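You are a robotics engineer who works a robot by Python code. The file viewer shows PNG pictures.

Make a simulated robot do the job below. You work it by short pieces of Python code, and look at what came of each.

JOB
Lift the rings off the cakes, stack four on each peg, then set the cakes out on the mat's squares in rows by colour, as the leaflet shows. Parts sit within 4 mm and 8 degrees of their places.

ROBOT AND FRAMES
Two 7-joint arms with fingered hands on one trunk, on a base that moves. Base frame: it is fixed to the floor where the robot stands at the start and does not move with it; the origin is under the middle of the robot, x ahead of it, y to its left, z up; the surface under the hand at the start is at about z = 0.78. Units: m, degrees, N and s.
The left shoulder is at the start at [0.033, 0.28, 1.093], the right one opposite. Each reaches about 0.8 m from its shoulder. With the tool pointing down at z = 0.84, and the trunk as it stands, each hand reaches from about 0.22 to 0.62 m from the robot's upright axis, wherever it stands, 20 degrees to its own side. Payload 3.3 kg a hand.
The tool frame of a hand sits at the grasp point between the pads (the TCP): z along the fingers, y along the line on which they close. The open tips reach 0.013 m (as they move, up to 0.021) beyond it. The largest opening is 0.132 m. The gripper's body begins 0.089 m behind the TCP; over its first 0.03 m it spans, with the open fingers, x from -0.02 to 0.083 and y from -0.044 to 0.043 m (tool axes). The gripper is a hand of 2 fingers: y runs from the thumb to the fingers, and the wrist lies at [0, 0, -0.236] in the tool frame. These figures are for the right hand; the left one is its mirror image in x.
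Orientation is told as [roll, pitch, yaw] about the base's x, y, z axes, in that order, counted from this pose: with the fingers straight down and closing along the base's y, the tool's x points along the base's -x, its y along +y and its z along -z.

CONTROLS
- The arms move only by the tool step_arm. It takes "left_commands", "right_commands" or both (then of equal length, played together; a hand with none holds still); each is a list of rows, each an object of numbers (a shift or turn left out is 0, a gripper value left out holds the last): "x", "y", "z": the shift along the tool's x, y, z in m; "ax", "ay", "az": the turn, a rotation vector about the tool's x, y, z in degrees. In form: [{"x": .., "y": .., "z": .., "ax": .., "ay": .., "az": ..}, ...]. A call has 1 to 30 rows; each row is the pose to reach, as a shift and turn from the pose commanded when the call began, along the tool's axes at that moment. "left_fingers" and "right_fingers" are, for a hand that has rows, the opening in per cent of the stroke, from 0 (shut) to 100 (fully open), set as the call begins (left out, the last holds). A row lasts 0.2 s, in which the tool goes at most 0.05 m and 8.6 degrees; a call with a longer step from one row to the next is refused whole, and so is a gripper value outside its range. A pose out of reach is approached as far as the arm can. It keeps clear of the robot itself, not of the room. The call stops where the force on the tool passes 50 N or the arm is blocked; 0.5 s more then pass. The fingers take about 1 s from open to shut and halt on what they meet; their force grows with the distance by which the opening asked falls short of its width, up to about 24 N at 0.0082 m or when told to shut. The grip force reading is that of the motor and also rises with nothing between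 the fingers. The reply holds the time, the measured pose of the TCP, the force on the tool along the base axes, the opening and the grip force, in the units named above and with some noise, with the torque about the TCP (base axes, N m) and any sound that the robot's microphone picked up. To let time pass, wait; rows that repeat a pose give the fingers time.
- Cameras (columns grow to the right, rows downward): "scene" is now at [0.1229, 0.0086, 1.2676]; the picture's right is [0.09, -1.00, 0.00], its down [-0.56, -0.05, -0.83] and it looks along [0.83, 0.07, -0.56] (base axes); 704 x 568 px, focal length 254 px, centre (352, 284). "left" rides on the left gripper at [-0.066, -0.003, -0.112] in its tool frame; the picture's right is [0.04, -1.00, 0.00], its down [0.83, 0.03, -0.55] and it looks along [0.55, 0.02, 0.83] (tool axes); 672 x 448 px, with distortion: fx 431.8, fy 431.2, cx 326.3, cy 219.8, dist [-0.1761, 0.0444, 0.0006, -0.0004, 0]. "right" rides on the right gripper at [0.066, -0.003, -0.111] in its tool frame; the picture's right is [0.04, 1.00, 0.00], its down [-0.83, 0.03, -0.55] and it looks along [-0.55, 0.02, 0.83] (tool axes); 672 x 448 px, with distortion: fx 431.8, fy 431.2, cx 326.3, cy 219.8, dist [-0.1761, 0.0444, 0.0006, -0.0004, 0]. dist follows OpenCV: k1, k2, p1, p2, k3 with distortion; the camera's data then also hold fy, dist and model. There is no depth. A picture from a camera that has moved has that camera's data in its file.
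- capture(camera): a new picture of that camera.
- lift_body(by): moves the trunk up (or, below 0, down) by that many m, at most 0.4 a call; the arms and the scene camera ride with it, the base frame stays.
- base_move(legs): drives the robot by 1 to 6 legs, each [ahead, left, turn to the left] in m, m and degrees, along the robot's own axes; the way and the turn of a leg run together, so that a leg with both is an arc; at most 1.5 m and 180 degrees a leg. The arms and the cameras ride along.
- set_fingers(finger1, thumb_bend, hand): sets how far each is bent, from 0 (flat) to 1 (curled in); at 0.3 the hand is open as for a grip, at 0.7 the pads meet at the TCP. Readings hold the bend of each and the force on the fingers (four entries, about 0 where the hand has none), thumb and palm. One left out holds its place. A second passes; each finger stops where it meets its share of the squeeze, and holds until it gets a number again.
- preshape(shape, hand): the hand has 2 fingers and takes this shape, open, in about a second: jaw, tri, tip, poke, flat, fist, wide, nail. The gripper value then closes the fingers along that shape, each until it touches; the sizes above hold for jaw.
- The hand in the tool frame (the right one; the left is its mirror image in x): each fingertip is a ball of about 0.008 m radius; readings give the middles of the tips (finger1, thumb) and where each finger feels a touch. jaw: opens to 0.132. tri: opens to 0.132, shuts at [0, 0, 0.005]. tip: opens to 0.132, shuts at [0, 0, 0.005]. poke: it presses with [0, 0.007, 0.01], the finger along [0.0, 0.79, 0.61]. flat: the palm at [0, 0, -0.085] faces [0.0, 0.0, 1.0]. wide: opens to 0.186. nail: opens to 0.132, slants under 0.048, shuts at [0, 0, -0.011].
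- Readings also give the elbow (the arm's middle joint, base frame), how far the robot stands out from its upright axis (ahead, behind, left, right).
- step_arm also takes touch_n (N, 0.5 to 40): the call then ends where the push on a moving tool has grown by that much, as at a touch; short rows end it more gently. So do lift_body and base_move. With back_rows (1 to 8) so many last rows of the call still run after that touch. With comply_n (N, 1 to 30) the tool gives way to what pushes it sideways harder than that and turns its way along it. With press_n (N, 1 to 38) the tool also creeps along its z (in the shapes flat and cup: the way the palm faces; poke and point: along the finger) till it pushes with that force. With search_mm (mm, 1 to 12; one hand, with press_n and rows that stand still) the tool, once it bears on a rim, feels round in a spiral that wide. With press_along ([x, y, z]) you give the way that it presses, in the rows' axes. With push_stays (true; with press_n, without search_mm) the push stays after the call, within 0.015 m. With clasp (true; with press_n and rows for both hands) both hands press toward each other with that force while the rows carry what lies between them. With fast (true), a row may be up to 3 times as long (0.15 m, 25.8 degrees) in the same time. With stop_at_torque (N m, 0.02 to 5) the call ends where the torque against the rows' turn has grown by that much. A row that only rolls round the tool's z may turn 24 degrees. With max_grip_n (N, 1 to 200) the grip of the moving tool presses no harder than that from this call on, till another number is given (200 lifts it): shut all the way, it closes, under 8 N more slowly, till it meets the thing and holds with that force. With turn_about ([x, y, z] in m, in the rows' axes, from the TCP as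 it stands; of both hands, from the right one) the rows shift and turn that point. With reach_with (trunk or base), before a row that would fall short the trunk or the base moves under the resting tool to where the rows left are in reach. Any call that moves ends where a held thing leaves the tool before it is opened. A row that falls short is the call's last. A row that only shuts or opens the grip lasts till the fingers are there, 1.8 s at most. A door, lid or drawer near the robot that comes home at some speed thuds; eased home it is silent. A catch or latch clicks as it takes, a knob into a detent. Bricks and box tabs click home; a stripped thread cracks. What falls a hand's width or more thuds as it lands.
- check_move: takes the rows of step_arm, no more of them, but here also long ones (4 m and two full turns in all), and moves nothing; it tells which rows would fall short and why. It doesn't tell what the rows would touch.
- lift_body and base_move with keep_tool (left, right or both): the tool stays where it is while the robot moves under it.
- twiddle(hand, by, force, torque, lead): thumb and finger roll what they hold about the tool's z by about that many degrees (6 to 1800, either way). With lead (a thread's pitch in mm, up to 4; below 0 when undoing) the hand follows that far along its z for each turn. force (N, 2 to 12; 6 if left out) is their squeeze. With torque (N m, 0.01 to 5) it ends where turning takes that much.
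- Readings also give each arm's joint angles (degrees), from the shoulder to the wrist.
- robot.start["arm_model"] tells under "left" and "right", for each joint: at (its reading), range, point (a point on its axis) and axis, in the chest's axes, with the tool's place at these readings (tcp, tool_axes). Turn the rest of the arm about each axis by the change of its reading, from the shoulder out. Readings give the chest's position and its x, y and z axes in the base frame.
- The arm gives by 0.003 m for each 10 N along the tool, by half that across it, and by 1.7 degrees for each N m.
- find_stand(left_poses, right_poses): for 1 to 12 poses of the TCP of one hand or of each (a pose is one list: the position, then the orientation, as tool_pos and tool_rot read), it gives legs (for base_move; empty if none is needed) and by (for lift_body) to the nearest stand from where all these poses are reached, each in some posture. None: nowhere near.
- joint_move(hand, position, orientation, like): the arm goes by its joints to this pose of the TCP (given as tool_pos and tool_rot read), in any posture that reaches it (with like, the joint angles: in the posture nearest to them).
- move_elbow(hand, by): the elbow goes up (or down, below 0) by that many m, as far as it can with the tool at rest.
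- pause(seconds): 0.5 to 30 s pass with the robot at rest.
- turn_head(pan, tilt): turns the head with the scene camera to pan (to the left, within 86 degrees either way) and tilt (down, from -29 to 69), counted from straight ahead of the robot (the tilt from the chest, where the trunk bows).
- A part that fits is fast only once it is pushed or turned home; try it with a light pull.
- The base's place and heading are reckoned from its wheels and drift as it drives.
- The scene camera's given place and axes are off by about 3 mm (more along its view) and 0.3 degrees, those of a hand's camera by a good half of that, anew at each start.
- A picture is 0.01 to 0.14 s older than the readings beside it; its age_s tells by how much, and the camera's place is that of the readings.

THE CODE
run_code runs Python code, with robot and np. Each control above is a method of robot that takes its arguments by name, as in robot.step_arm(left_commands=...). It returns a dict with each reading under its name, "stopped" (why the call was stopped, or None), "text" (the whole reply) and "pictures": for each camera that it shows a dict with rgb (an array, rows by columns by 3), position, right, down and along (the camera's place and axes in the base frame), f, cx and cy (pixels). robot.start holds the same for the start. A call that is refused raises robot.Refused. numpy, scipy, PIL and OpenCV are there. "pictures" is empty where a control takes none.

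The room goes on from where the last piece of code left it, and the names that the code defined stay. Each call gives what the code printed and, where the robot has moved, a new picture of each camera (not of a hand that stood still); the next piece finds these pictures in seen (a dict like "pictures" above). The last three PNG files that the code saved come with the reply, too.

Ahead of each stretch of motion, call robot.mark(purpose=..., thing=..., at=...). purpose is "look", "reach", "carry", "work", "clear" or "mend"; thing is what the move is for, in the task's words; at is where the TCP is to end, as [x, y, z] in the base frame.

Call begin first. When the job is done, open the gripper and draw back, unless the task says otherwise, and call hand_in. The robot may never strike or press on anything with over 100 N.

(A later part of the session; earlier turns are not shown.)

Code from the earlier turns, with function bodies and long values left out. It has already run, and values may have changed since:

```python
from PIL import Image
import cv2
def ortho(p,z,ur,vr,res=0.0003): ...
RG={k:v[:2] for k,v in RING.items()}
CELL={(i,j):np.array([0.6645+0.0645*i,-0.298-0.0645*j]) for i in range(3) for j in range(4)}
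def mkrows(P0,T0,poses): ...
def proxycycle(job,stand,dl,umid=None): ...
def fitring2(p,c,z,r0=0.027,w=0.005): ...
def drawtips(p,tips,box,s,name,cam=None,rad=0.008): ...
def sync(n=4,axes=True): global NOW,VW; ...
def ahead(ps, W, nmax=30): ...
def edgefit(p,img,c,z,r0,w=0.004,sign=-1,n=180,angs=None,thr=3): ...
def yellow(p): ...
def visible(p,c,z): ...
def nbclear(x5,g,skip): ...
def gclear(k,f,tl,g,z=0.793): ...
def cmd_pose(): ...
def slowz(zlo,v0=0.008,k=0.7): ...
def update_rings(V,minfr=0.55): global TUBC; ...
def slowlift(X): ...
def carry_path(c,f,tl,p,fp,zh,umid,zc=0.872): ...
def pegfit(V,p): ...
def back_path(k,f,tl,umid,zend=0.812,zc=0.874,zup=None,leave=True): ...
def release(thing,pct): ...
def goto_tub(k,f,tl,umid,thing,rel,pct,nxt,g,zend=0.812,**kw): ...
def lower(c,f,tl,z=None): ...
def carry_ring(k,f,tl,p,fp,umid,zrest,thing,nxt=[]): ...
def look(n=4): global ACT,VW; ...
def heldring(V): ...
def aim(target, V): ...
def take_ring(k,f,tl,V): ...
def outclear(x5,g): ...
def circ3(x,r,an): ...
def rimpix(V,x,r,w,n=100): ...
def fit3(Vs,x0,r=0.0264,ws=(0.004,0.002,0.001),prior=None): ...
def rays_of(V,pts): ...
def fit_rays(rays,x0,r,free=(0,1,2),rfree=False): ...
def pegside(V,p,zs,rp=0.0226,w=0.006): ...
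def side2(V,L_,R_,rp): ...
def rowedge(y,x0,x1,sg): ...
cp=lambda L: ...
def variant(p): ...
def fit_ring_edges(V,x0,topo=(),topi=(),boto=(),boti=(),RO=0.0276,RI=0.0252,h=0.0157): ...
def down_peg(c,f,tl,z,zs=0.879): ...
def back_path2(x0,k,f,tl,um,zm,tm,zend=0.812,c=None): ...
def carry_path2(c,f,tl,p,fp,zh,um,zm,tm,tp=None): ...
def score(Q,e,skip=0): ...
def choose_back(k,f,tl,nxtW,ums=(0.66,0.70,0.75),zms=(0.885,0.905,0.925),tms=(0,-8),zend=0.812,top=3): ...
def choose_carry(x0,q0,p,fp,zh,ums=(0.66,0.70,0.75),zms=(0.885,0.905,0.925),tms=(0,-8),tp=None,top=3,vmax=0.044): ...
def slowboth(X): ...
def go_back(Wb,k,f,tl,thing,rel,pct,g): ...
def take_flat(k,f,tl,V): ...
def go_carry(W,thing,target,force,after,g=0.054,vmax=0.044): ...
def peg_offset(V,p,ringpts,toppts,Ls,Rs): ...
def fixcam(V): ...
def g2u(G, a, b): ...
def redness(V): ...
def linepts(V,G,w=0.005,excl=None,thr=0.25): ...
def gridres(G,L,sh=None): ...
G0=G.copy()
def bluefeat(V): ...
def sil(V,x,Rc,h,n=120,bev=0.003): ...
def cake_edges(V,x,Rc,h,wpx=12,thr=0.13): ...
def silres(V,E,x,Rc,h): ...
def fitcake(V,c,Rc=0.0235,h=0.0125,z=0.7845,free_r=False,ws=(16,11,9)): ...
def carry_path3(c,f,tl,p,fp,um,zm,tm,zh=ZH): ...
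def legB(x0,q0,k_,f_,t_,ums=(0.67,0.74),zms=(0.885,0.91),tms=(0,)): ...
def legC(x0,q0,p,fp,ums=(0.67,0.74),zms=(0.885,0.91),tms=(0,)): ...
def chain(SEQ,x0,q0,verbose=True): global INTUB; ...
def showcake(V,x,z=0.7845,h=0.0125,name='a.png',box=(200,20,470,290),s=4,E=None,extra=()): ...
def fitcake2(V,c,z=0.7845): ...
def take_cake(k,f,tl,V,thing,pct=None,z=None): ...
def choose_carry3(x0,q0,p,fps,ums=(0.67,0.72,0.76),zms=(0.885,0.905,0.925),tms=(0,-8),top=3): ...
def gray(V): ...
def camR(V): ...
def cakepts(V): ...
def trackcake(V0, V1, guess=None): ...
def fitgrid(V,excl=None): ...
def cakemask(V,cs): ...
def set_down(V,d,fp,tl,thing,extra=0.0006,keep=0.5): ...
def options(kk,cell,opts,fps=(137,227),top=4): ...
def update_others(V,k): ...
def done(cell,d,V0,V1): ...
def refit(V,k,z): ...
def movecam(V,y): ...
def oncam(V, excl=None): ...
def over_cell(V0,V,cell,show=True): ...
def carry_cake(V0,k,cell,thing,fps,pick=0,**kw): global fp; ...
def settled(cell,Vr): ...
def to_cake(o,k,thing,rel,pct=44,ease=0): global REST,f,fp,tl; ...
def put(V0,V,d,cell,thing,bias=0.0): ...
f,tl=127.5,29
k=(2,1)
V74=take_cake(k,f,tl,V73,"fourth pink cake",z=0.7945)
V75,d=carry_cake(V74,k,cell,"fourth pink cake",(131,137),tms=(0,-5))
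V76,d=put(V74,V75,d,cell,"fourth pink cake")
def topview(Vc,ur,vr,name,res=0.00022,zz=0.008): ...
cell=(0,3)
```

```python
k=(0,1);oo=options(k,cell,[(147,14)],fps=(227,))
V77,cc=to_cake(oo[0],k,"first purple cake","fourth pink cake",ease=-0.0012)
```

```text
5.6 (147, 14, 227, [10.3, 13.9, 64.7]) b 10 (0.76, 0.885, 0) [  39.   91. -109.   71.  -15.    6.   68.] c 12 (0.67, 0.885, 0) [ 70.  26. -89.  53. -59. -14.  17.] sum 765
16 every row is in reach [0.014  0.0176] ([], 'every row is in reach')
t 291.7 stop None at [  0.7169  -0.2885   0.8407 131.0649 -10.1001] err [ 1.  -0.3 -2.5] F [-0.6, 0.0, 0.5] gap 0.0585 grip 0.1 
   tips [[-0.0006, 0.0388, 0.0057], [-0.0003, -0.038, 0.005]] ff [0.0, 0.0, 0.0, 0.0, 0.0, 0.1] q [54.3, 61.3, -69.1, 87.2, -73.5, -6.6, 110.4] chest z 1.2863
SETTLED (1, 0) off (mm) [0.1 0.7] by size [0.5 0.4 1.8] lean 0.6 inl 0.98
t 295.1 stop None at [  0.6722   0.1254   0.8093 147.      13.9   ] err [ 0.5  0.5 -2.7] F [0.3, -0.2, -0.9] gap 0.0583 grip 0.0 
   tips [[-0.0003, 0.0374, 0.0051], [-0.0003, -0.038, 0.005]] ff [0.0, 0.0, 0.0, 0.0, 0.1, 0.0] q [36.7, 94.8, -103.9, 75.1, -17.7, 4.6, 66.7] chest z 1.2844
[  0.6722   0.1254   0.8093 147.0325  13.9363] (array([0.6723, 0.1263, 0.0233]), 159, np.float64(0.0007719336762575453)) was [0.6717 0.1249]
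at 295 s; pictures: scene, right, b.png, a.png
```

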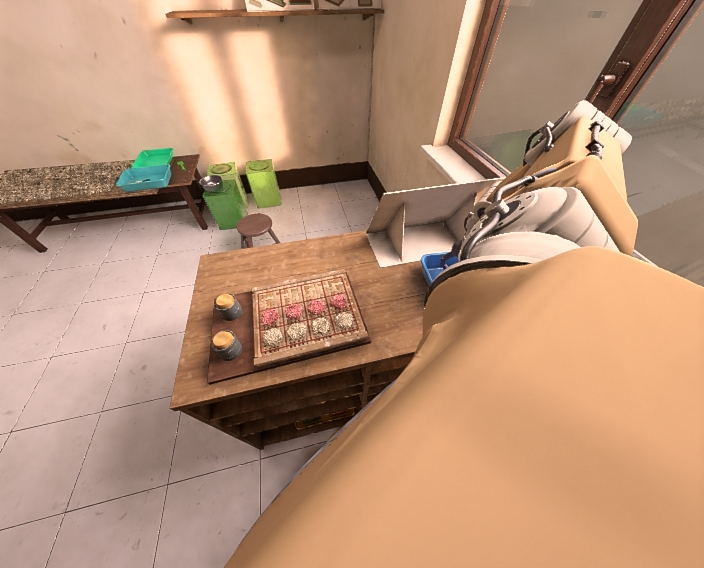

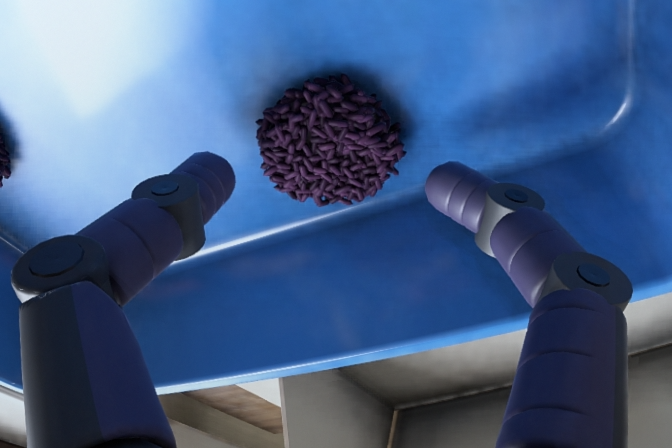

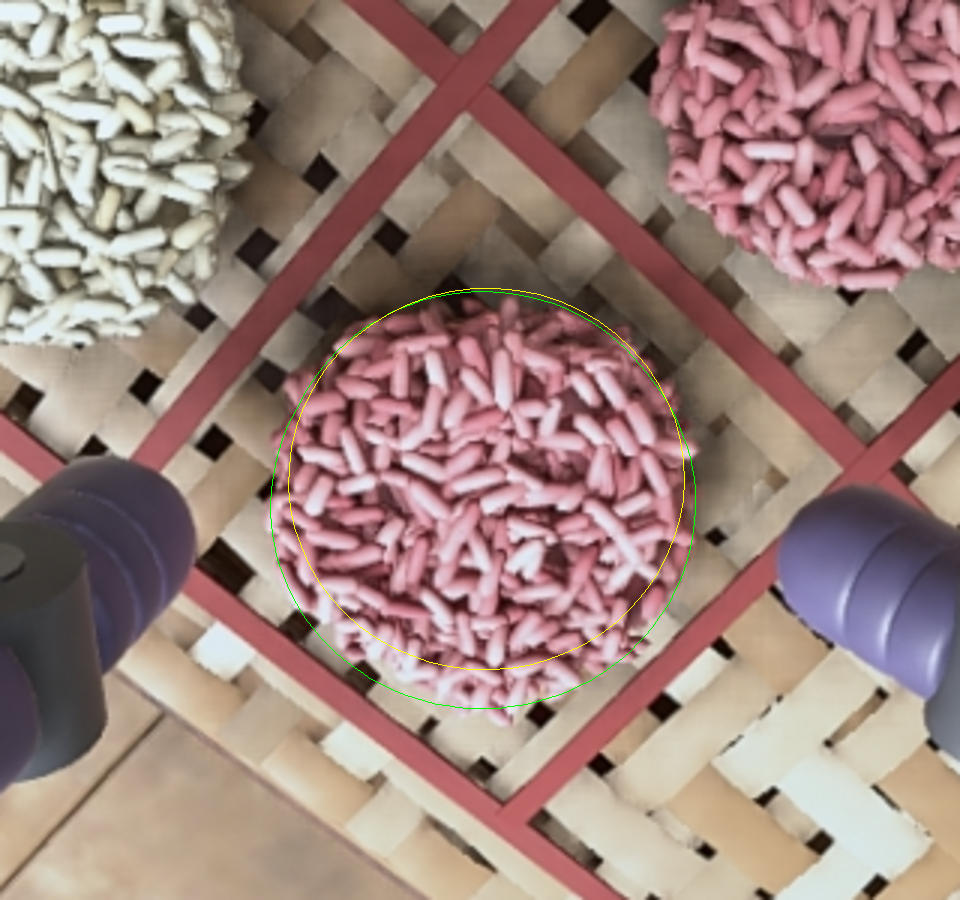

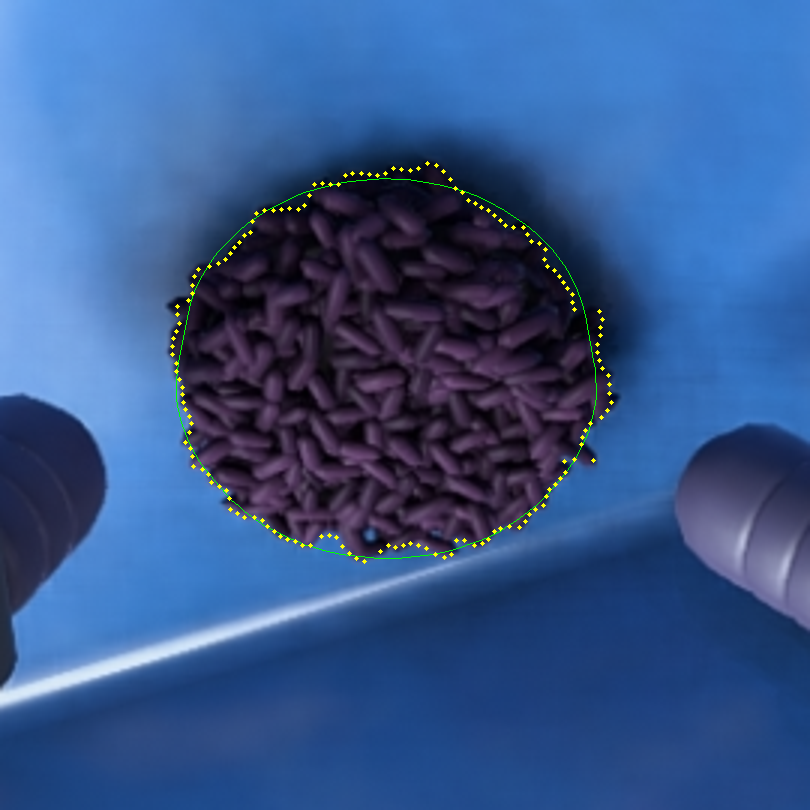

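```python
RG[k]=cc
V78=take_cake(k,f,tl,V77,"first purple cake",z=0.7949)
```

```text
t 296.0 stop None at [  0.6734   0.1268   0.7942 147.      13.9   ] err [ 1.4  0.8 -2. ] F [-0.2, -0.3, -0.5] gap 0.0583 grip 0.1 
   tips [[-0.0003, 0.0374, 0.0051], [-0.0003, -0.038, 0.005]] ff [0.0, 0.0, 0.0, 0.0, 0.0, 0.0] q [35.1, 91.6, -105.7, 71.6, -14.4, 5.6, 68.4] chest z 1.2843
(array([0.6728, 0.126 , 0.0235]), 156, np.float64(0.0007943618652198651)) fwd 0.1 left 1.0 ball over floor 9.7
at 296 s; pictures: scene, right, a.png
```

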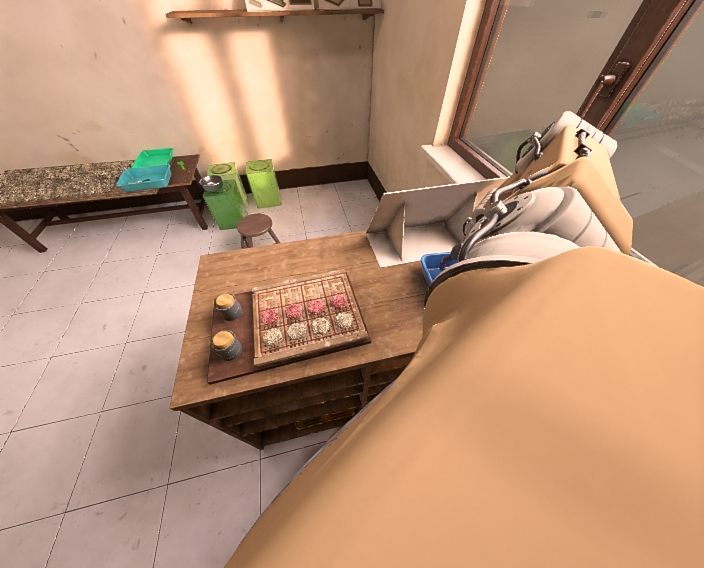

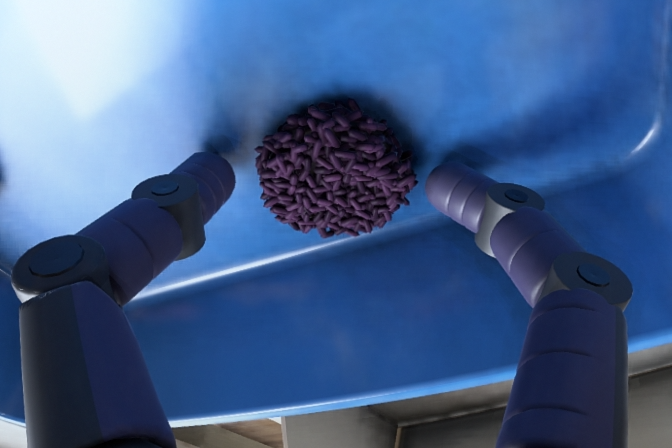

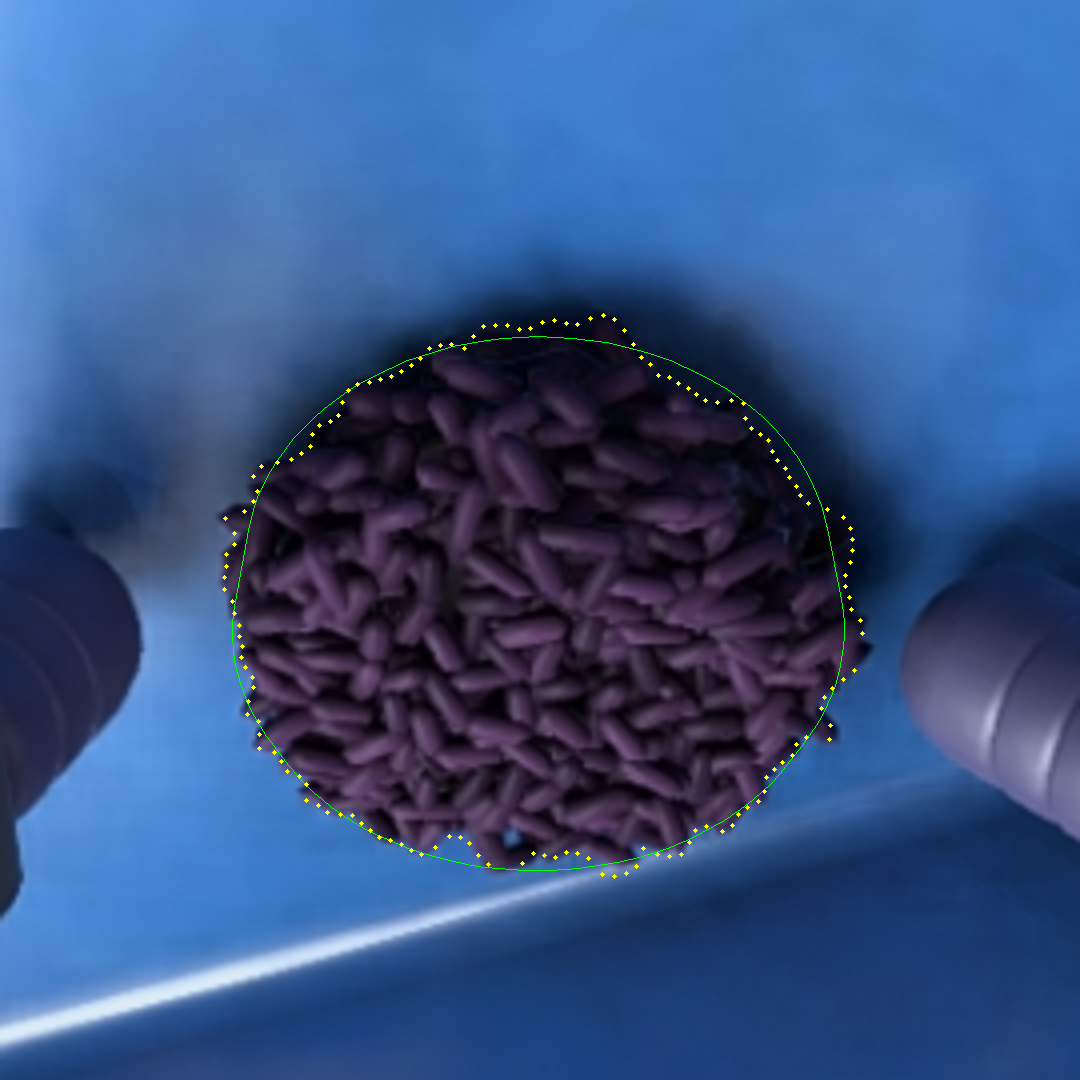

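```python
V79,d=carry_cake(V78,k,cell,"first purple cake",(227,))
```

```text
carry 8.1 (227, 0.67, 0.885, 0) [ 70.  26. -88.  53. -59. -15.  16.] m 10 jump 11 rows 20
  carry 7.2 (227, 0.72, 0.885, 0) [ 70.  26. -88.  53. -59. -14.  16.] m 9 jump 12 rows 20
20 every row is in reach [0.013  0.0173] ([], 'every row is in reach')
t 301.5 stop None at [  0.6538  -0.4872   0.8382 226.9239  13.8   ] err [-0.4  0.8 -0.8] F [-0.4, -1.1, -0.2] gap 0.0429 grip 4.1 
   tips [[0.0009, 0.0303, 0.0053], [-0.0002, -0.0305, 0.0047]] ff [4.0, 0.0, 0.0, 0.0, 3.8, 0.1] q [66.5, 28.4, -76.4, 55.9, -64.8, -21.8, 12.8] chest z 1.2871
cake [ 0.6541 -0.4876  0.8283] lean 1.7 moved in hand [-0.4  0.3  0.3] inl 0.92 160 in hand [ 0.4 -0.5 -9.5]
cam fix [-0.   0.1 -0.4 -3.8 -1.2 -1.6] [23, 17] res 0.05  TO GO (mm) [  0.1  -0.3 -13.2] if it rests [7.8 8.9]
at 302 s; pictures: scene, right, a.png
```

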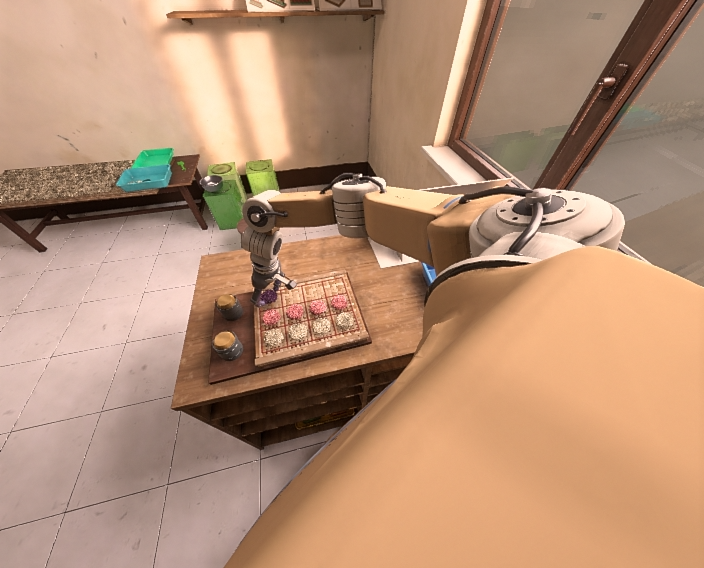

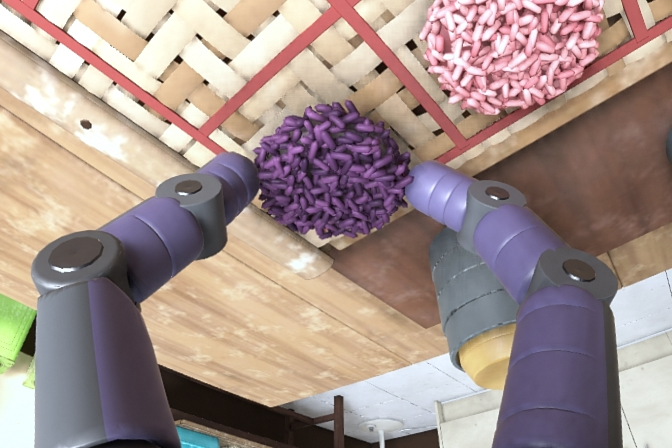

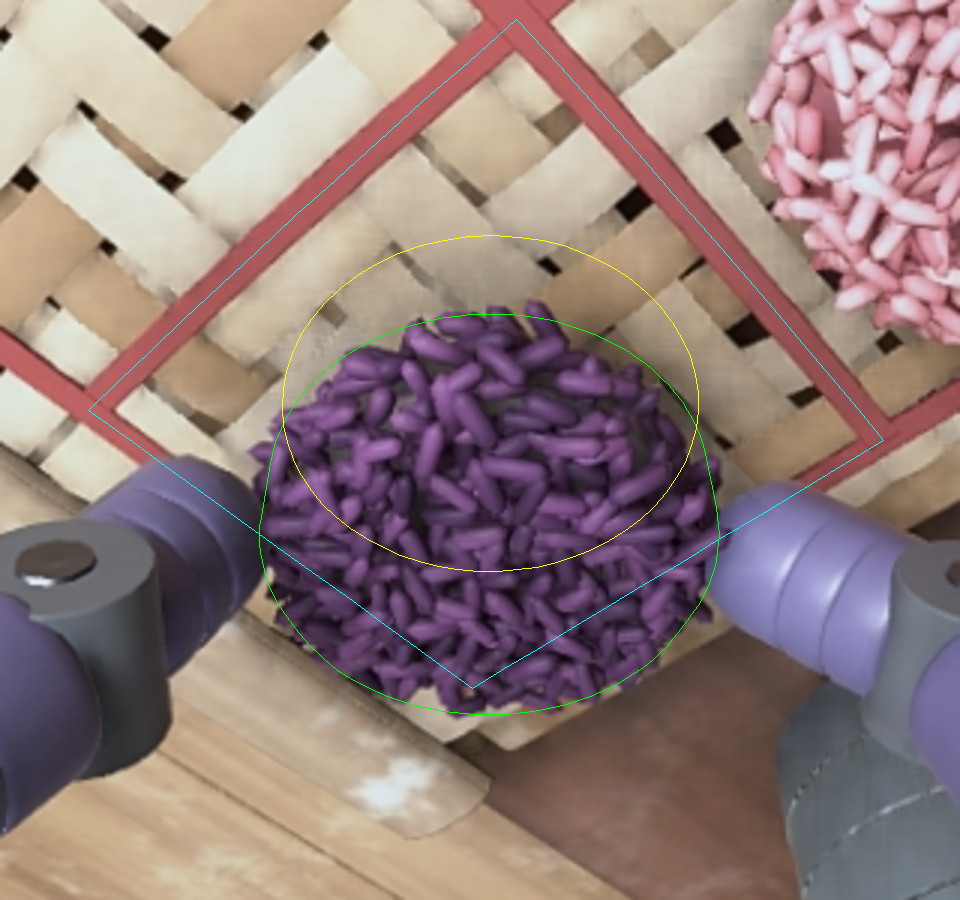

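```python
V80,d=put(V78,V79,d,cell,"first purple cake",bias=0.0005)
```

```text
ball over underside 9.3 extra -0.9
rows 3 [ 0.6545 -0.4877  0.8265]
t 302.4 stop None at [  0.6572  -0.487    0.8267 226.9239  13.8   ] err [2.6 0.7 0.2] F [1.0, 0.1, 0.5] gap 0.0429 grip 3.8 
   tips [[0.0009, 0.0303, 0.0053], [-0.0002, -0.0305, 0.0047]] ff [4.0, 0.0, 0.0, 0.1, 3.9, 0.0] q [65.3, 27.8, -76.9, 54.6, -62.9, -21.6, 11.7] chest z 1.2871
cake [ 0.6555 -0.4872  0.8172] lean 1.7 moved in hand [-0.4  0.3  0.3] inl 0.92 160 in hand [ 0.4 -0.5 -9.4]
cam fix [-2.   0.2 -0.2 -1.1 -1.8 -2.5] [21, 14] res 0.05  TO GO (mm) [-1.3 -0.7 -2. ] if it rests [-0.1  0.6]
at 302 s; pictures: scene, right, a.png
```

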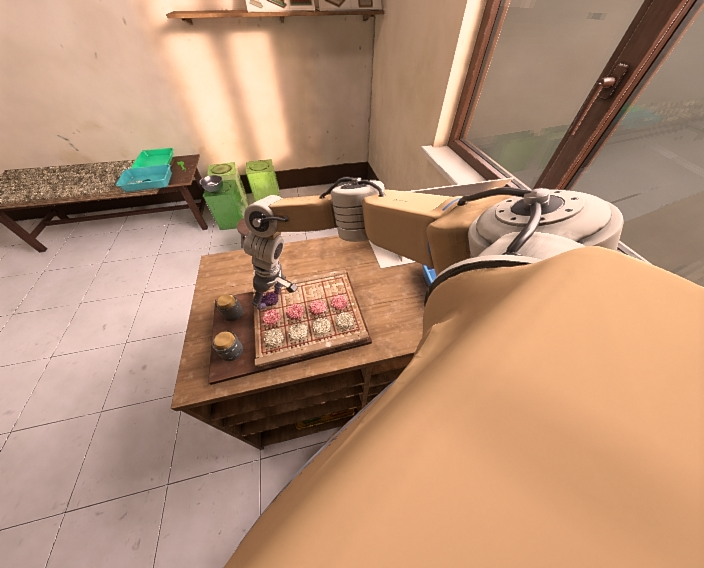

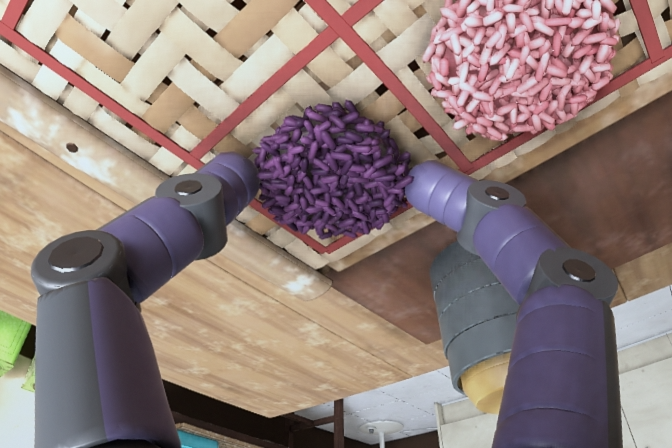

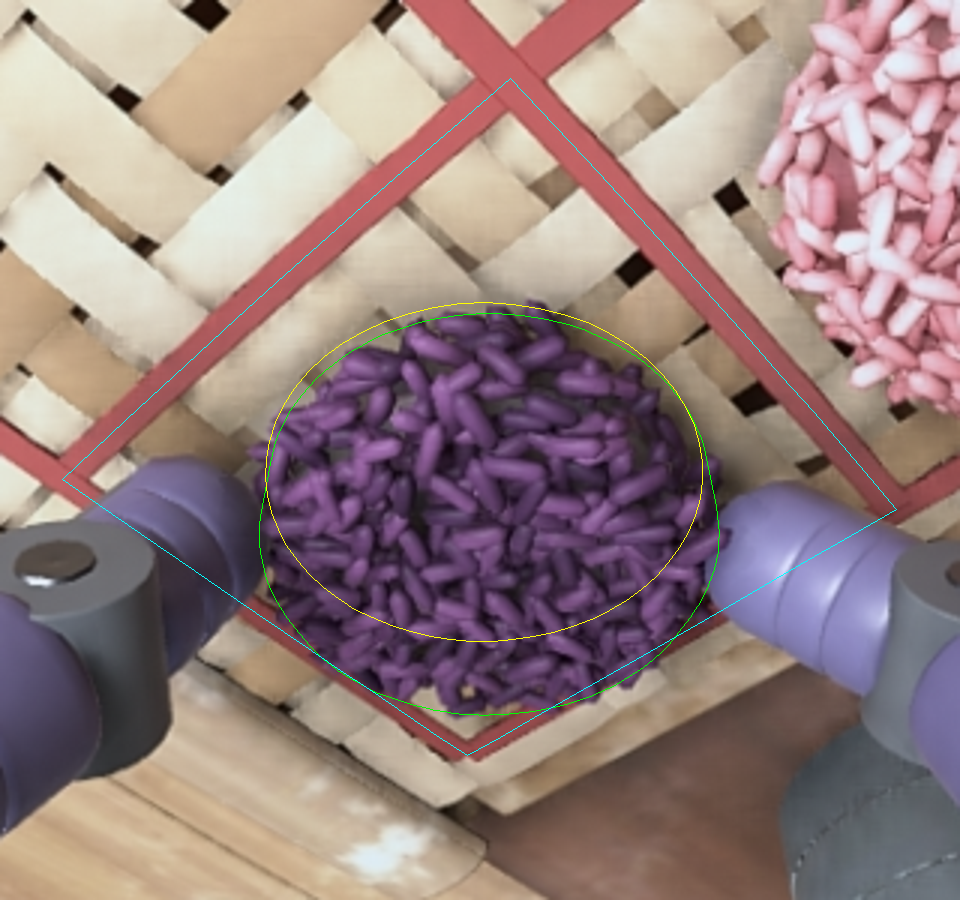

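```python
done(cell,d,V78,V80);LASTCELL=cell
cell=(0,2)
for kk,opts in (((2,2),[(160,8),(170,15),(165,12),(150,0),(175,20)]),((1,3),[(120,22),(115,16),(118,19)])):
    print(kk,RG[kk]);oo=options(kk,cell,opts,top=3)
```

```text
(2, 2) [0.8099 0.1763]
-5.6 (160, 8, 227, [12.8, 15.1, 46.8]) b -3 (0.72, 0.905, -6) [  92.  120. -147.   79.  -27.    5.   26.] c 20 (0.72, 0.885, 0) [  78.   33. -108.   62.  -56.   -2.   25.] sum 881
-6.2 (165, 12, 227, [14.4, 16.2, 45.1]) b -2 (0.72, 0.905, -6) [  92.  124. -147.   81.  -23.    2.   18.] c 16 (0.72, 0.885, 0) [  77.   38. -107.   70.  -52.   -7.   27.] sum 883
-6.5 (170, 15, 227, [16.8, 17.4, 41.6]) b -1 (0.72, 0.885, -6) [  94.  127. -147.   82.  -21.    2.   10.] c 13 (0.72, 0.885, 0) [  77.   40. -107.   75.  -49.  -11.   28.] sum 919
(1, 3) [0.7505 0.2493]
6.5 (120, 22, 227, [7.2, 10.5, 51.1]) b 11 (0.67, 0.885, 0) [  33.   89. -134.   67.    6.    0.  106.] c 20 (0.72, 0.885, 0) [ 53.  46. -70.  81. -53. -29.  11.] sum 1037
4.3 (118, 19, 227, [8.0, 11.5, 56.1]) b 10 (0.67, 0.885, 0) [  33.   88. -136.   63.    8.    6.  109.] c 17 (0.67, 0.885, 0) [ 55.  44. -70.  77. -58. -28.  11.] sum 1055
-0.8 (115, 16, 227, [9.6, 13.2, 54.9]) b 7 (0.67, 0.885, 0) [  32.   86. -137.   59.   10.   13.  115.] c 12 (0.67, 0.885, 0) [ 58.  42. -71.  72. -61. -25.  12.] sum 1114
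at 302 s; pictures: none, as the robot has not moved
```

```python
k=(1,3)
V81,cc=to_cake(oo[0],k,"second purple cake","first purple cake",ease=-0.001)
```

```text
24 every row is in reach [0.0112 0.0144] ([], 'every row is in reach')
t 303.6 stop None at [  0.656   -0.4865   0.8398 226.824   13.9   ] err [ 1.5  1.1 -1. ] F [-0.2, -0.1, -1.1] gap 0.0579 grip 0.1 
   tips [[0.0004, 0.0366, 0.0046], [0.0001, -0.0379, 0.0047]] ff [0.1, 0.0, 0.0, 0.0, 0.0, 0.1] q [66.4, 28.7, -76.0, 57.0, -65.2, -22.3, 13.4] chest z 1.2871
SETTLED (0, 3) off (mm) [ 0.3 -0.1] by size [0.9 0.6 1.1] lean 0.8 inl 0.92
t 308.6 stop None at [  0.7521   0.2506   0.81   119.963   21.7001] err [ 1.5  1.2 -2. ] F [-0.6, 0.5, -0.5] gap 0.0579 grip 0.1 
   tips [[0.0004, 0.0366, 0.0046], [0.0001, -0.0379, 0.0047]] ff [0.0, 0.0, 0.1, 0.0, 0.1, 0.1] q [38.0, 93.8, -133.3, 70.8, 2.1, 0.5, 100.2] chest z 1.2865
[  0.7521   0.2506   0.81   119.9961  21.7454] (array([0.752 , 0.2507, 0.0236]), 156, np.float64(0.000728873980526502)) was [0.7505 0.2493]
at 309 s; pictures: scene, right, b.png, a.png
```

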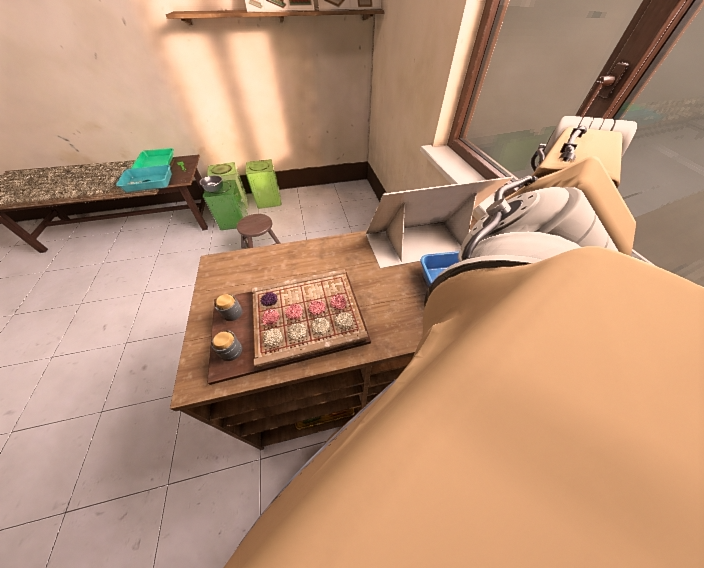

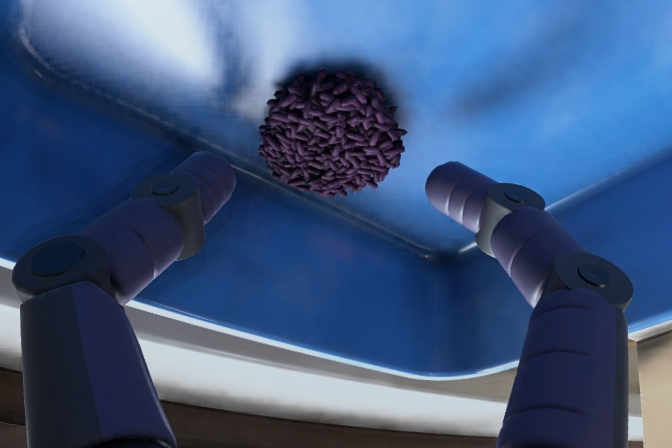

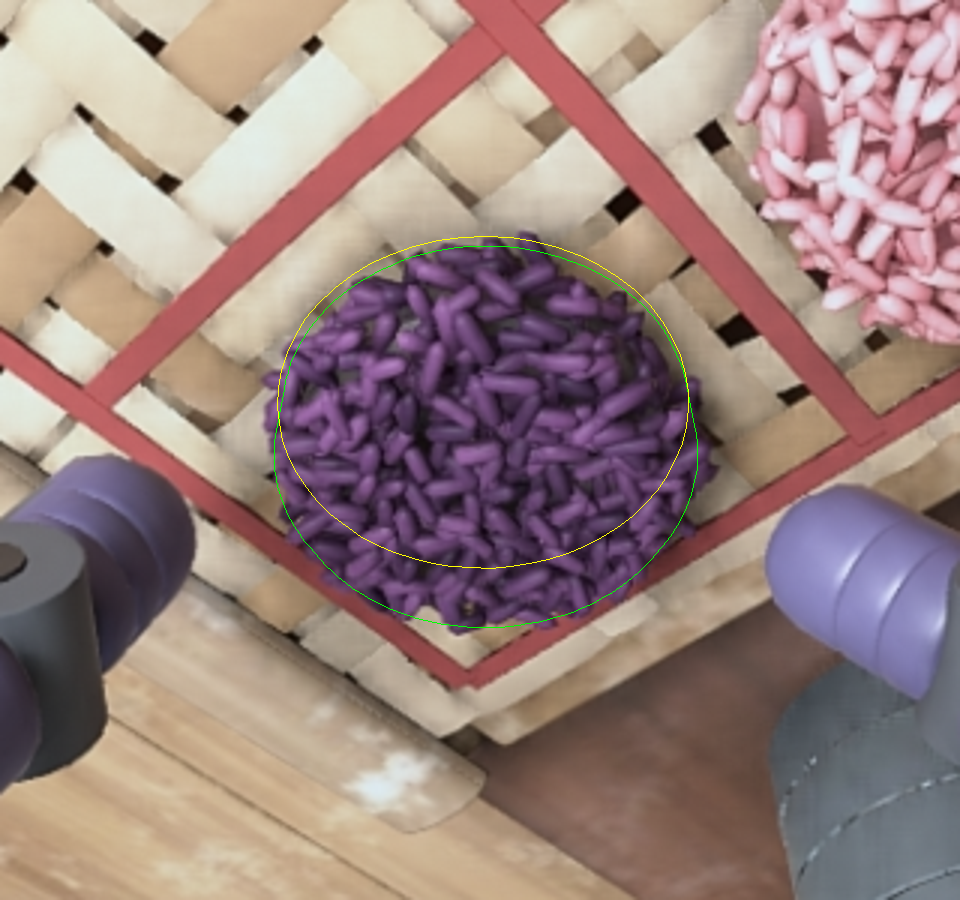

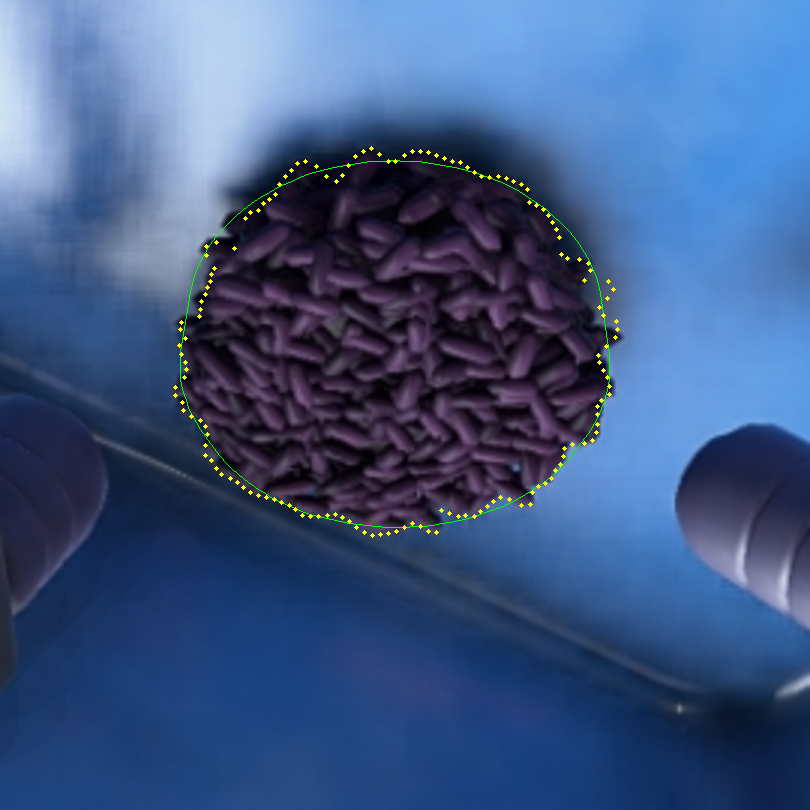

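```python
RG[k]=cc
V82=take_cake(k,f,tl,V81,"second purple cake",z=0.7949)
```

```text
t 310.2 stop None at [  0.7519   0.2498   0.7949 119.9261  21.7002] err [ 0.6 -0.3 -1.1] F [-0.8, 0.5, -0.3] gap 0.0579 grip 0.1 
   tips [[0.0004, 0.0366, 0.0046], [0.0001, -0.0379, 0.0047]] ff [0.1, 0.0, 0.0, 0.1, 0.0, 0.0] q [35.6, 89.5, -136.3, 67.5, 6.0, 0.5, 105.0] chest z 1.2865
(array([0.7509, 0.2488, 0.0237]), 150, np.float64(0.0007137109070644309)) fwd -0.3 left 1.3 ball over floor 10.4
at 310 s; pictures: scene, right, a.png
```

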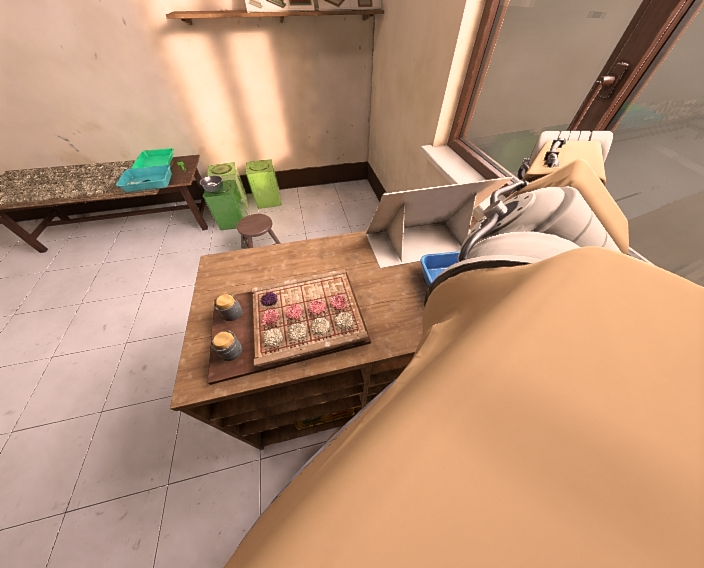

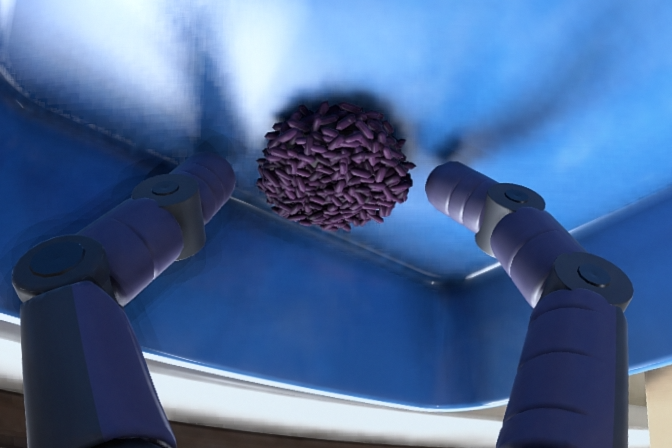

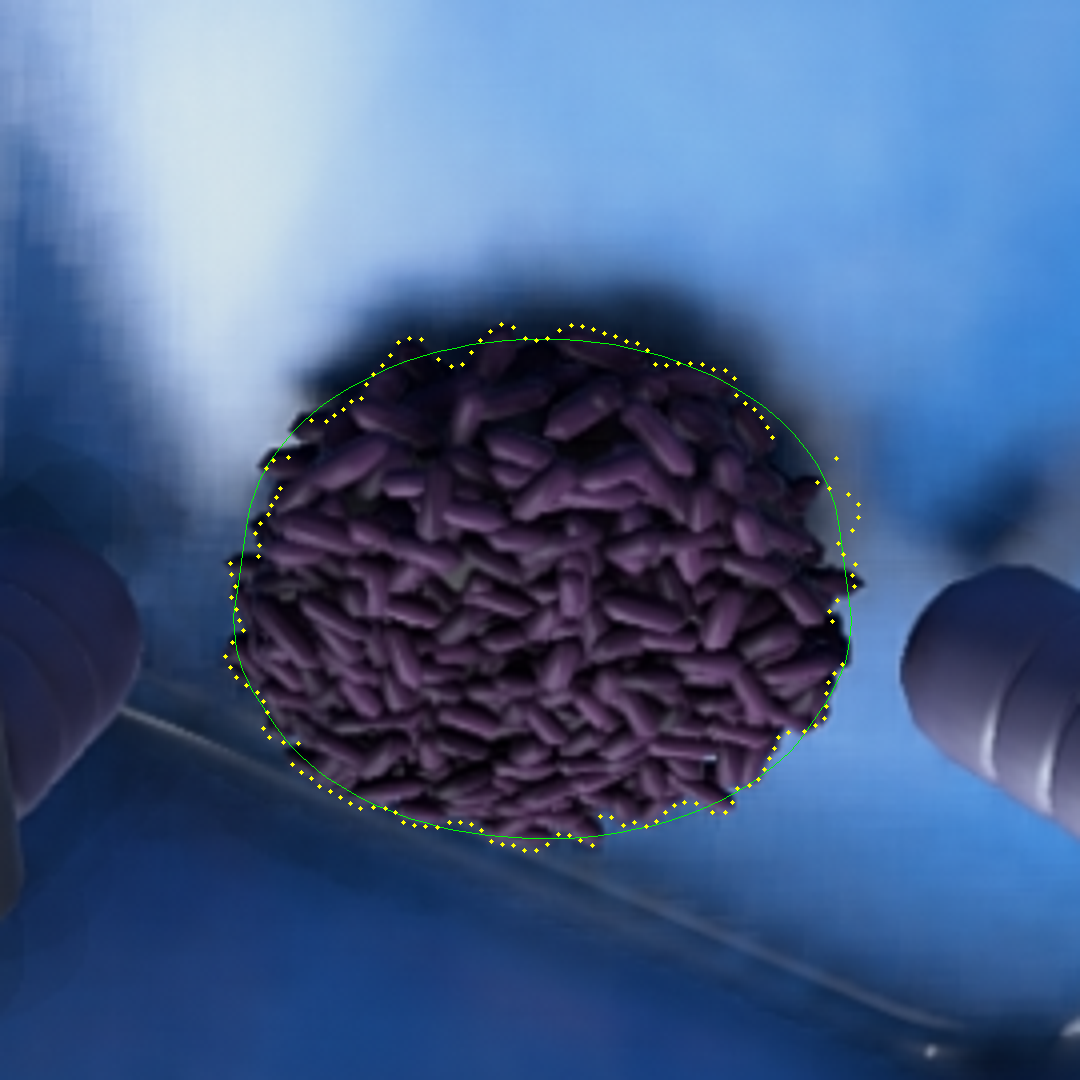

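```python
V83,d=carry_cake(V82,k,cell,"second purple cake",(227,))
```

```text
carry 17.8 (227, 0.72, 0.885, 0) [ 54.  46. -72.  80. -53. -29.  12.] m 20 jump 10 rows 22
  carry 17.3 (227, 0.67, 0.885, 0) [ 54.  46. -72.  80. -53. -29.  11.] m 23 jump 9 rows 22
22 every row is in reach [0.0092 0.0133] ([], 'every row is in reach')
t 315.9 stop None at [  0.6522  -0.4226   0.8383 227.1     21.9   ] err [-0.1 -0.8 -0.7] F [0.7, -0.8, -1.5] gap 0.0428 grip 3.9 
   tips [[-0.0003, 0.031, 0.0066], [-0.0002, -0.0292, 0.0048]] ff [3.4, 0.0, 0.0, 0.1, 3.3, 0.0] q [53.8, 47.3, -68.2, 83.4, -56.9, -30.1, 13.0] chest z 1.2867
cake [ 0.6523 -0.4236  0.8263] lean 0.4 moved in hand [-0.8  0.1 -1.3] inl 0.88 160 in hand [  0.4  -0.6 -11.6]
cam fix [-0.3 -0.4 -0.4 -2.4 -2.7 -0.9] [31, 16] res 0.07  TO GO (mm) [ -0.    1.8 -11.1] if it rests [ 8.4 11.8]
at 316 s; pictures: scene, right, a.png
```

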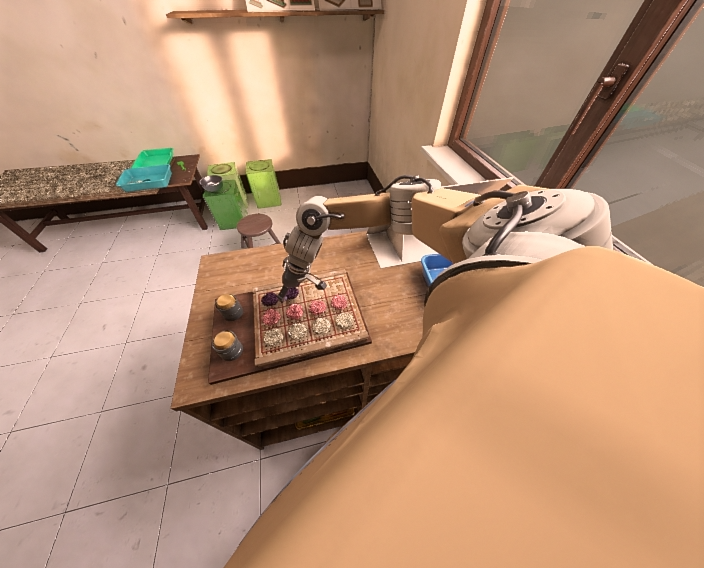

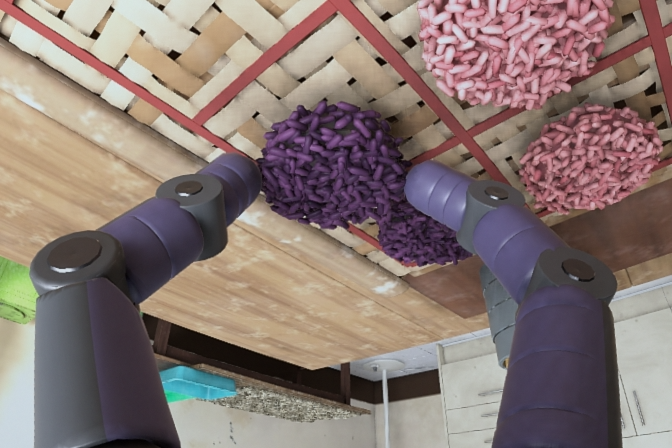

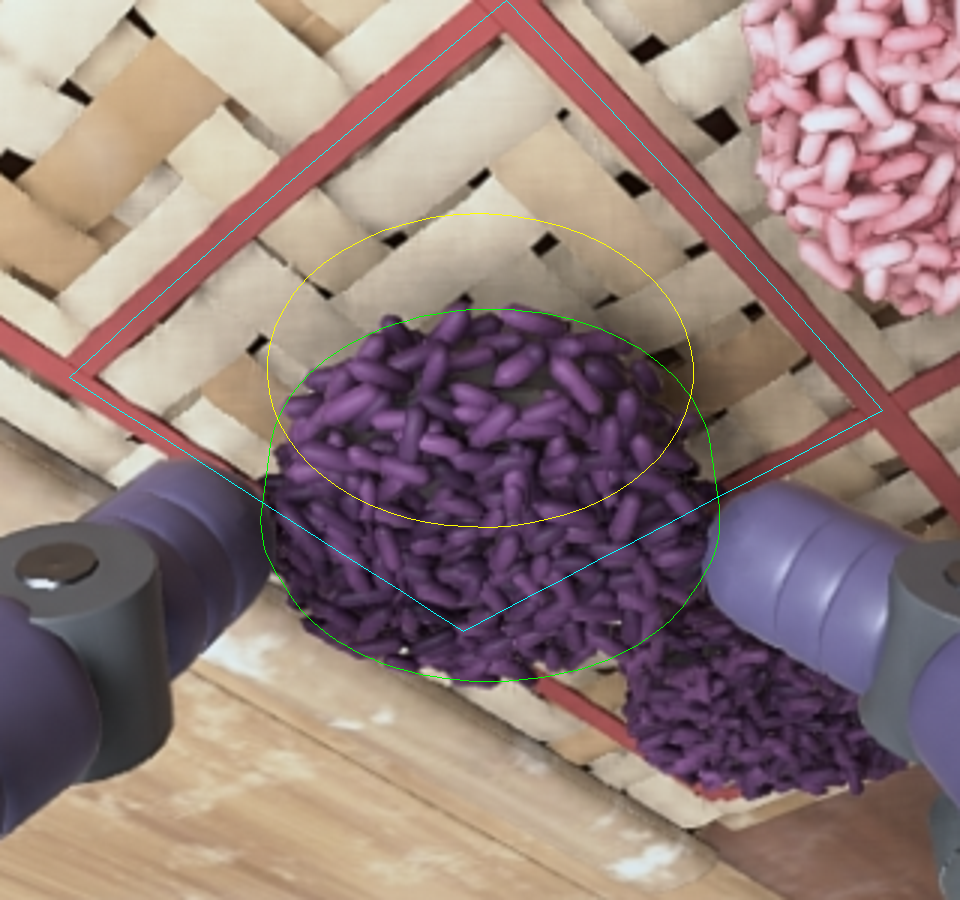

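```python
V84,d=put(V82,V83,d,cell,"second purple cake",bias=0.0)
```

```text
ball over underside 11.6 extra -0.8
rows 2 [ 0.6523 -0.4202  0.8285]
t 317.0 stop None at [  0.6529  -0.4215   0.8274 227.      22.1   ] err [ 0.6 -1.3 -1.1] F [0.5, 0.1, 1.4] gap 0.0428 grip 3.6 
   tips [[-0.0003, 0.031, 0.0066], [-0.0002, -0.0292, 0.0048]] ff [4.1, 0.0, 0.0, 0.1, 3.5, 0.1] q [52.4, 47.3, -68.6, 82.5, -54.5, -30.0, 11.5] chest z 1.2868
cake [ 0.6531 -0.4215  0.8159] lean 0.4 moved in hand [-0.9  0.1 -0.9] inl 0.92 160 in hand [  0.3  -0.7 -11.3]
cam fix [-0.1  0.6 -0.2 -1.9 -0.2 -1.1] [22, 13] res 0.06  TO GO (mm) [-0.8 -0.3 -0.7] if it rests [-0.2  0.4]
at 317 s; pictures: scene, right, a.png
```

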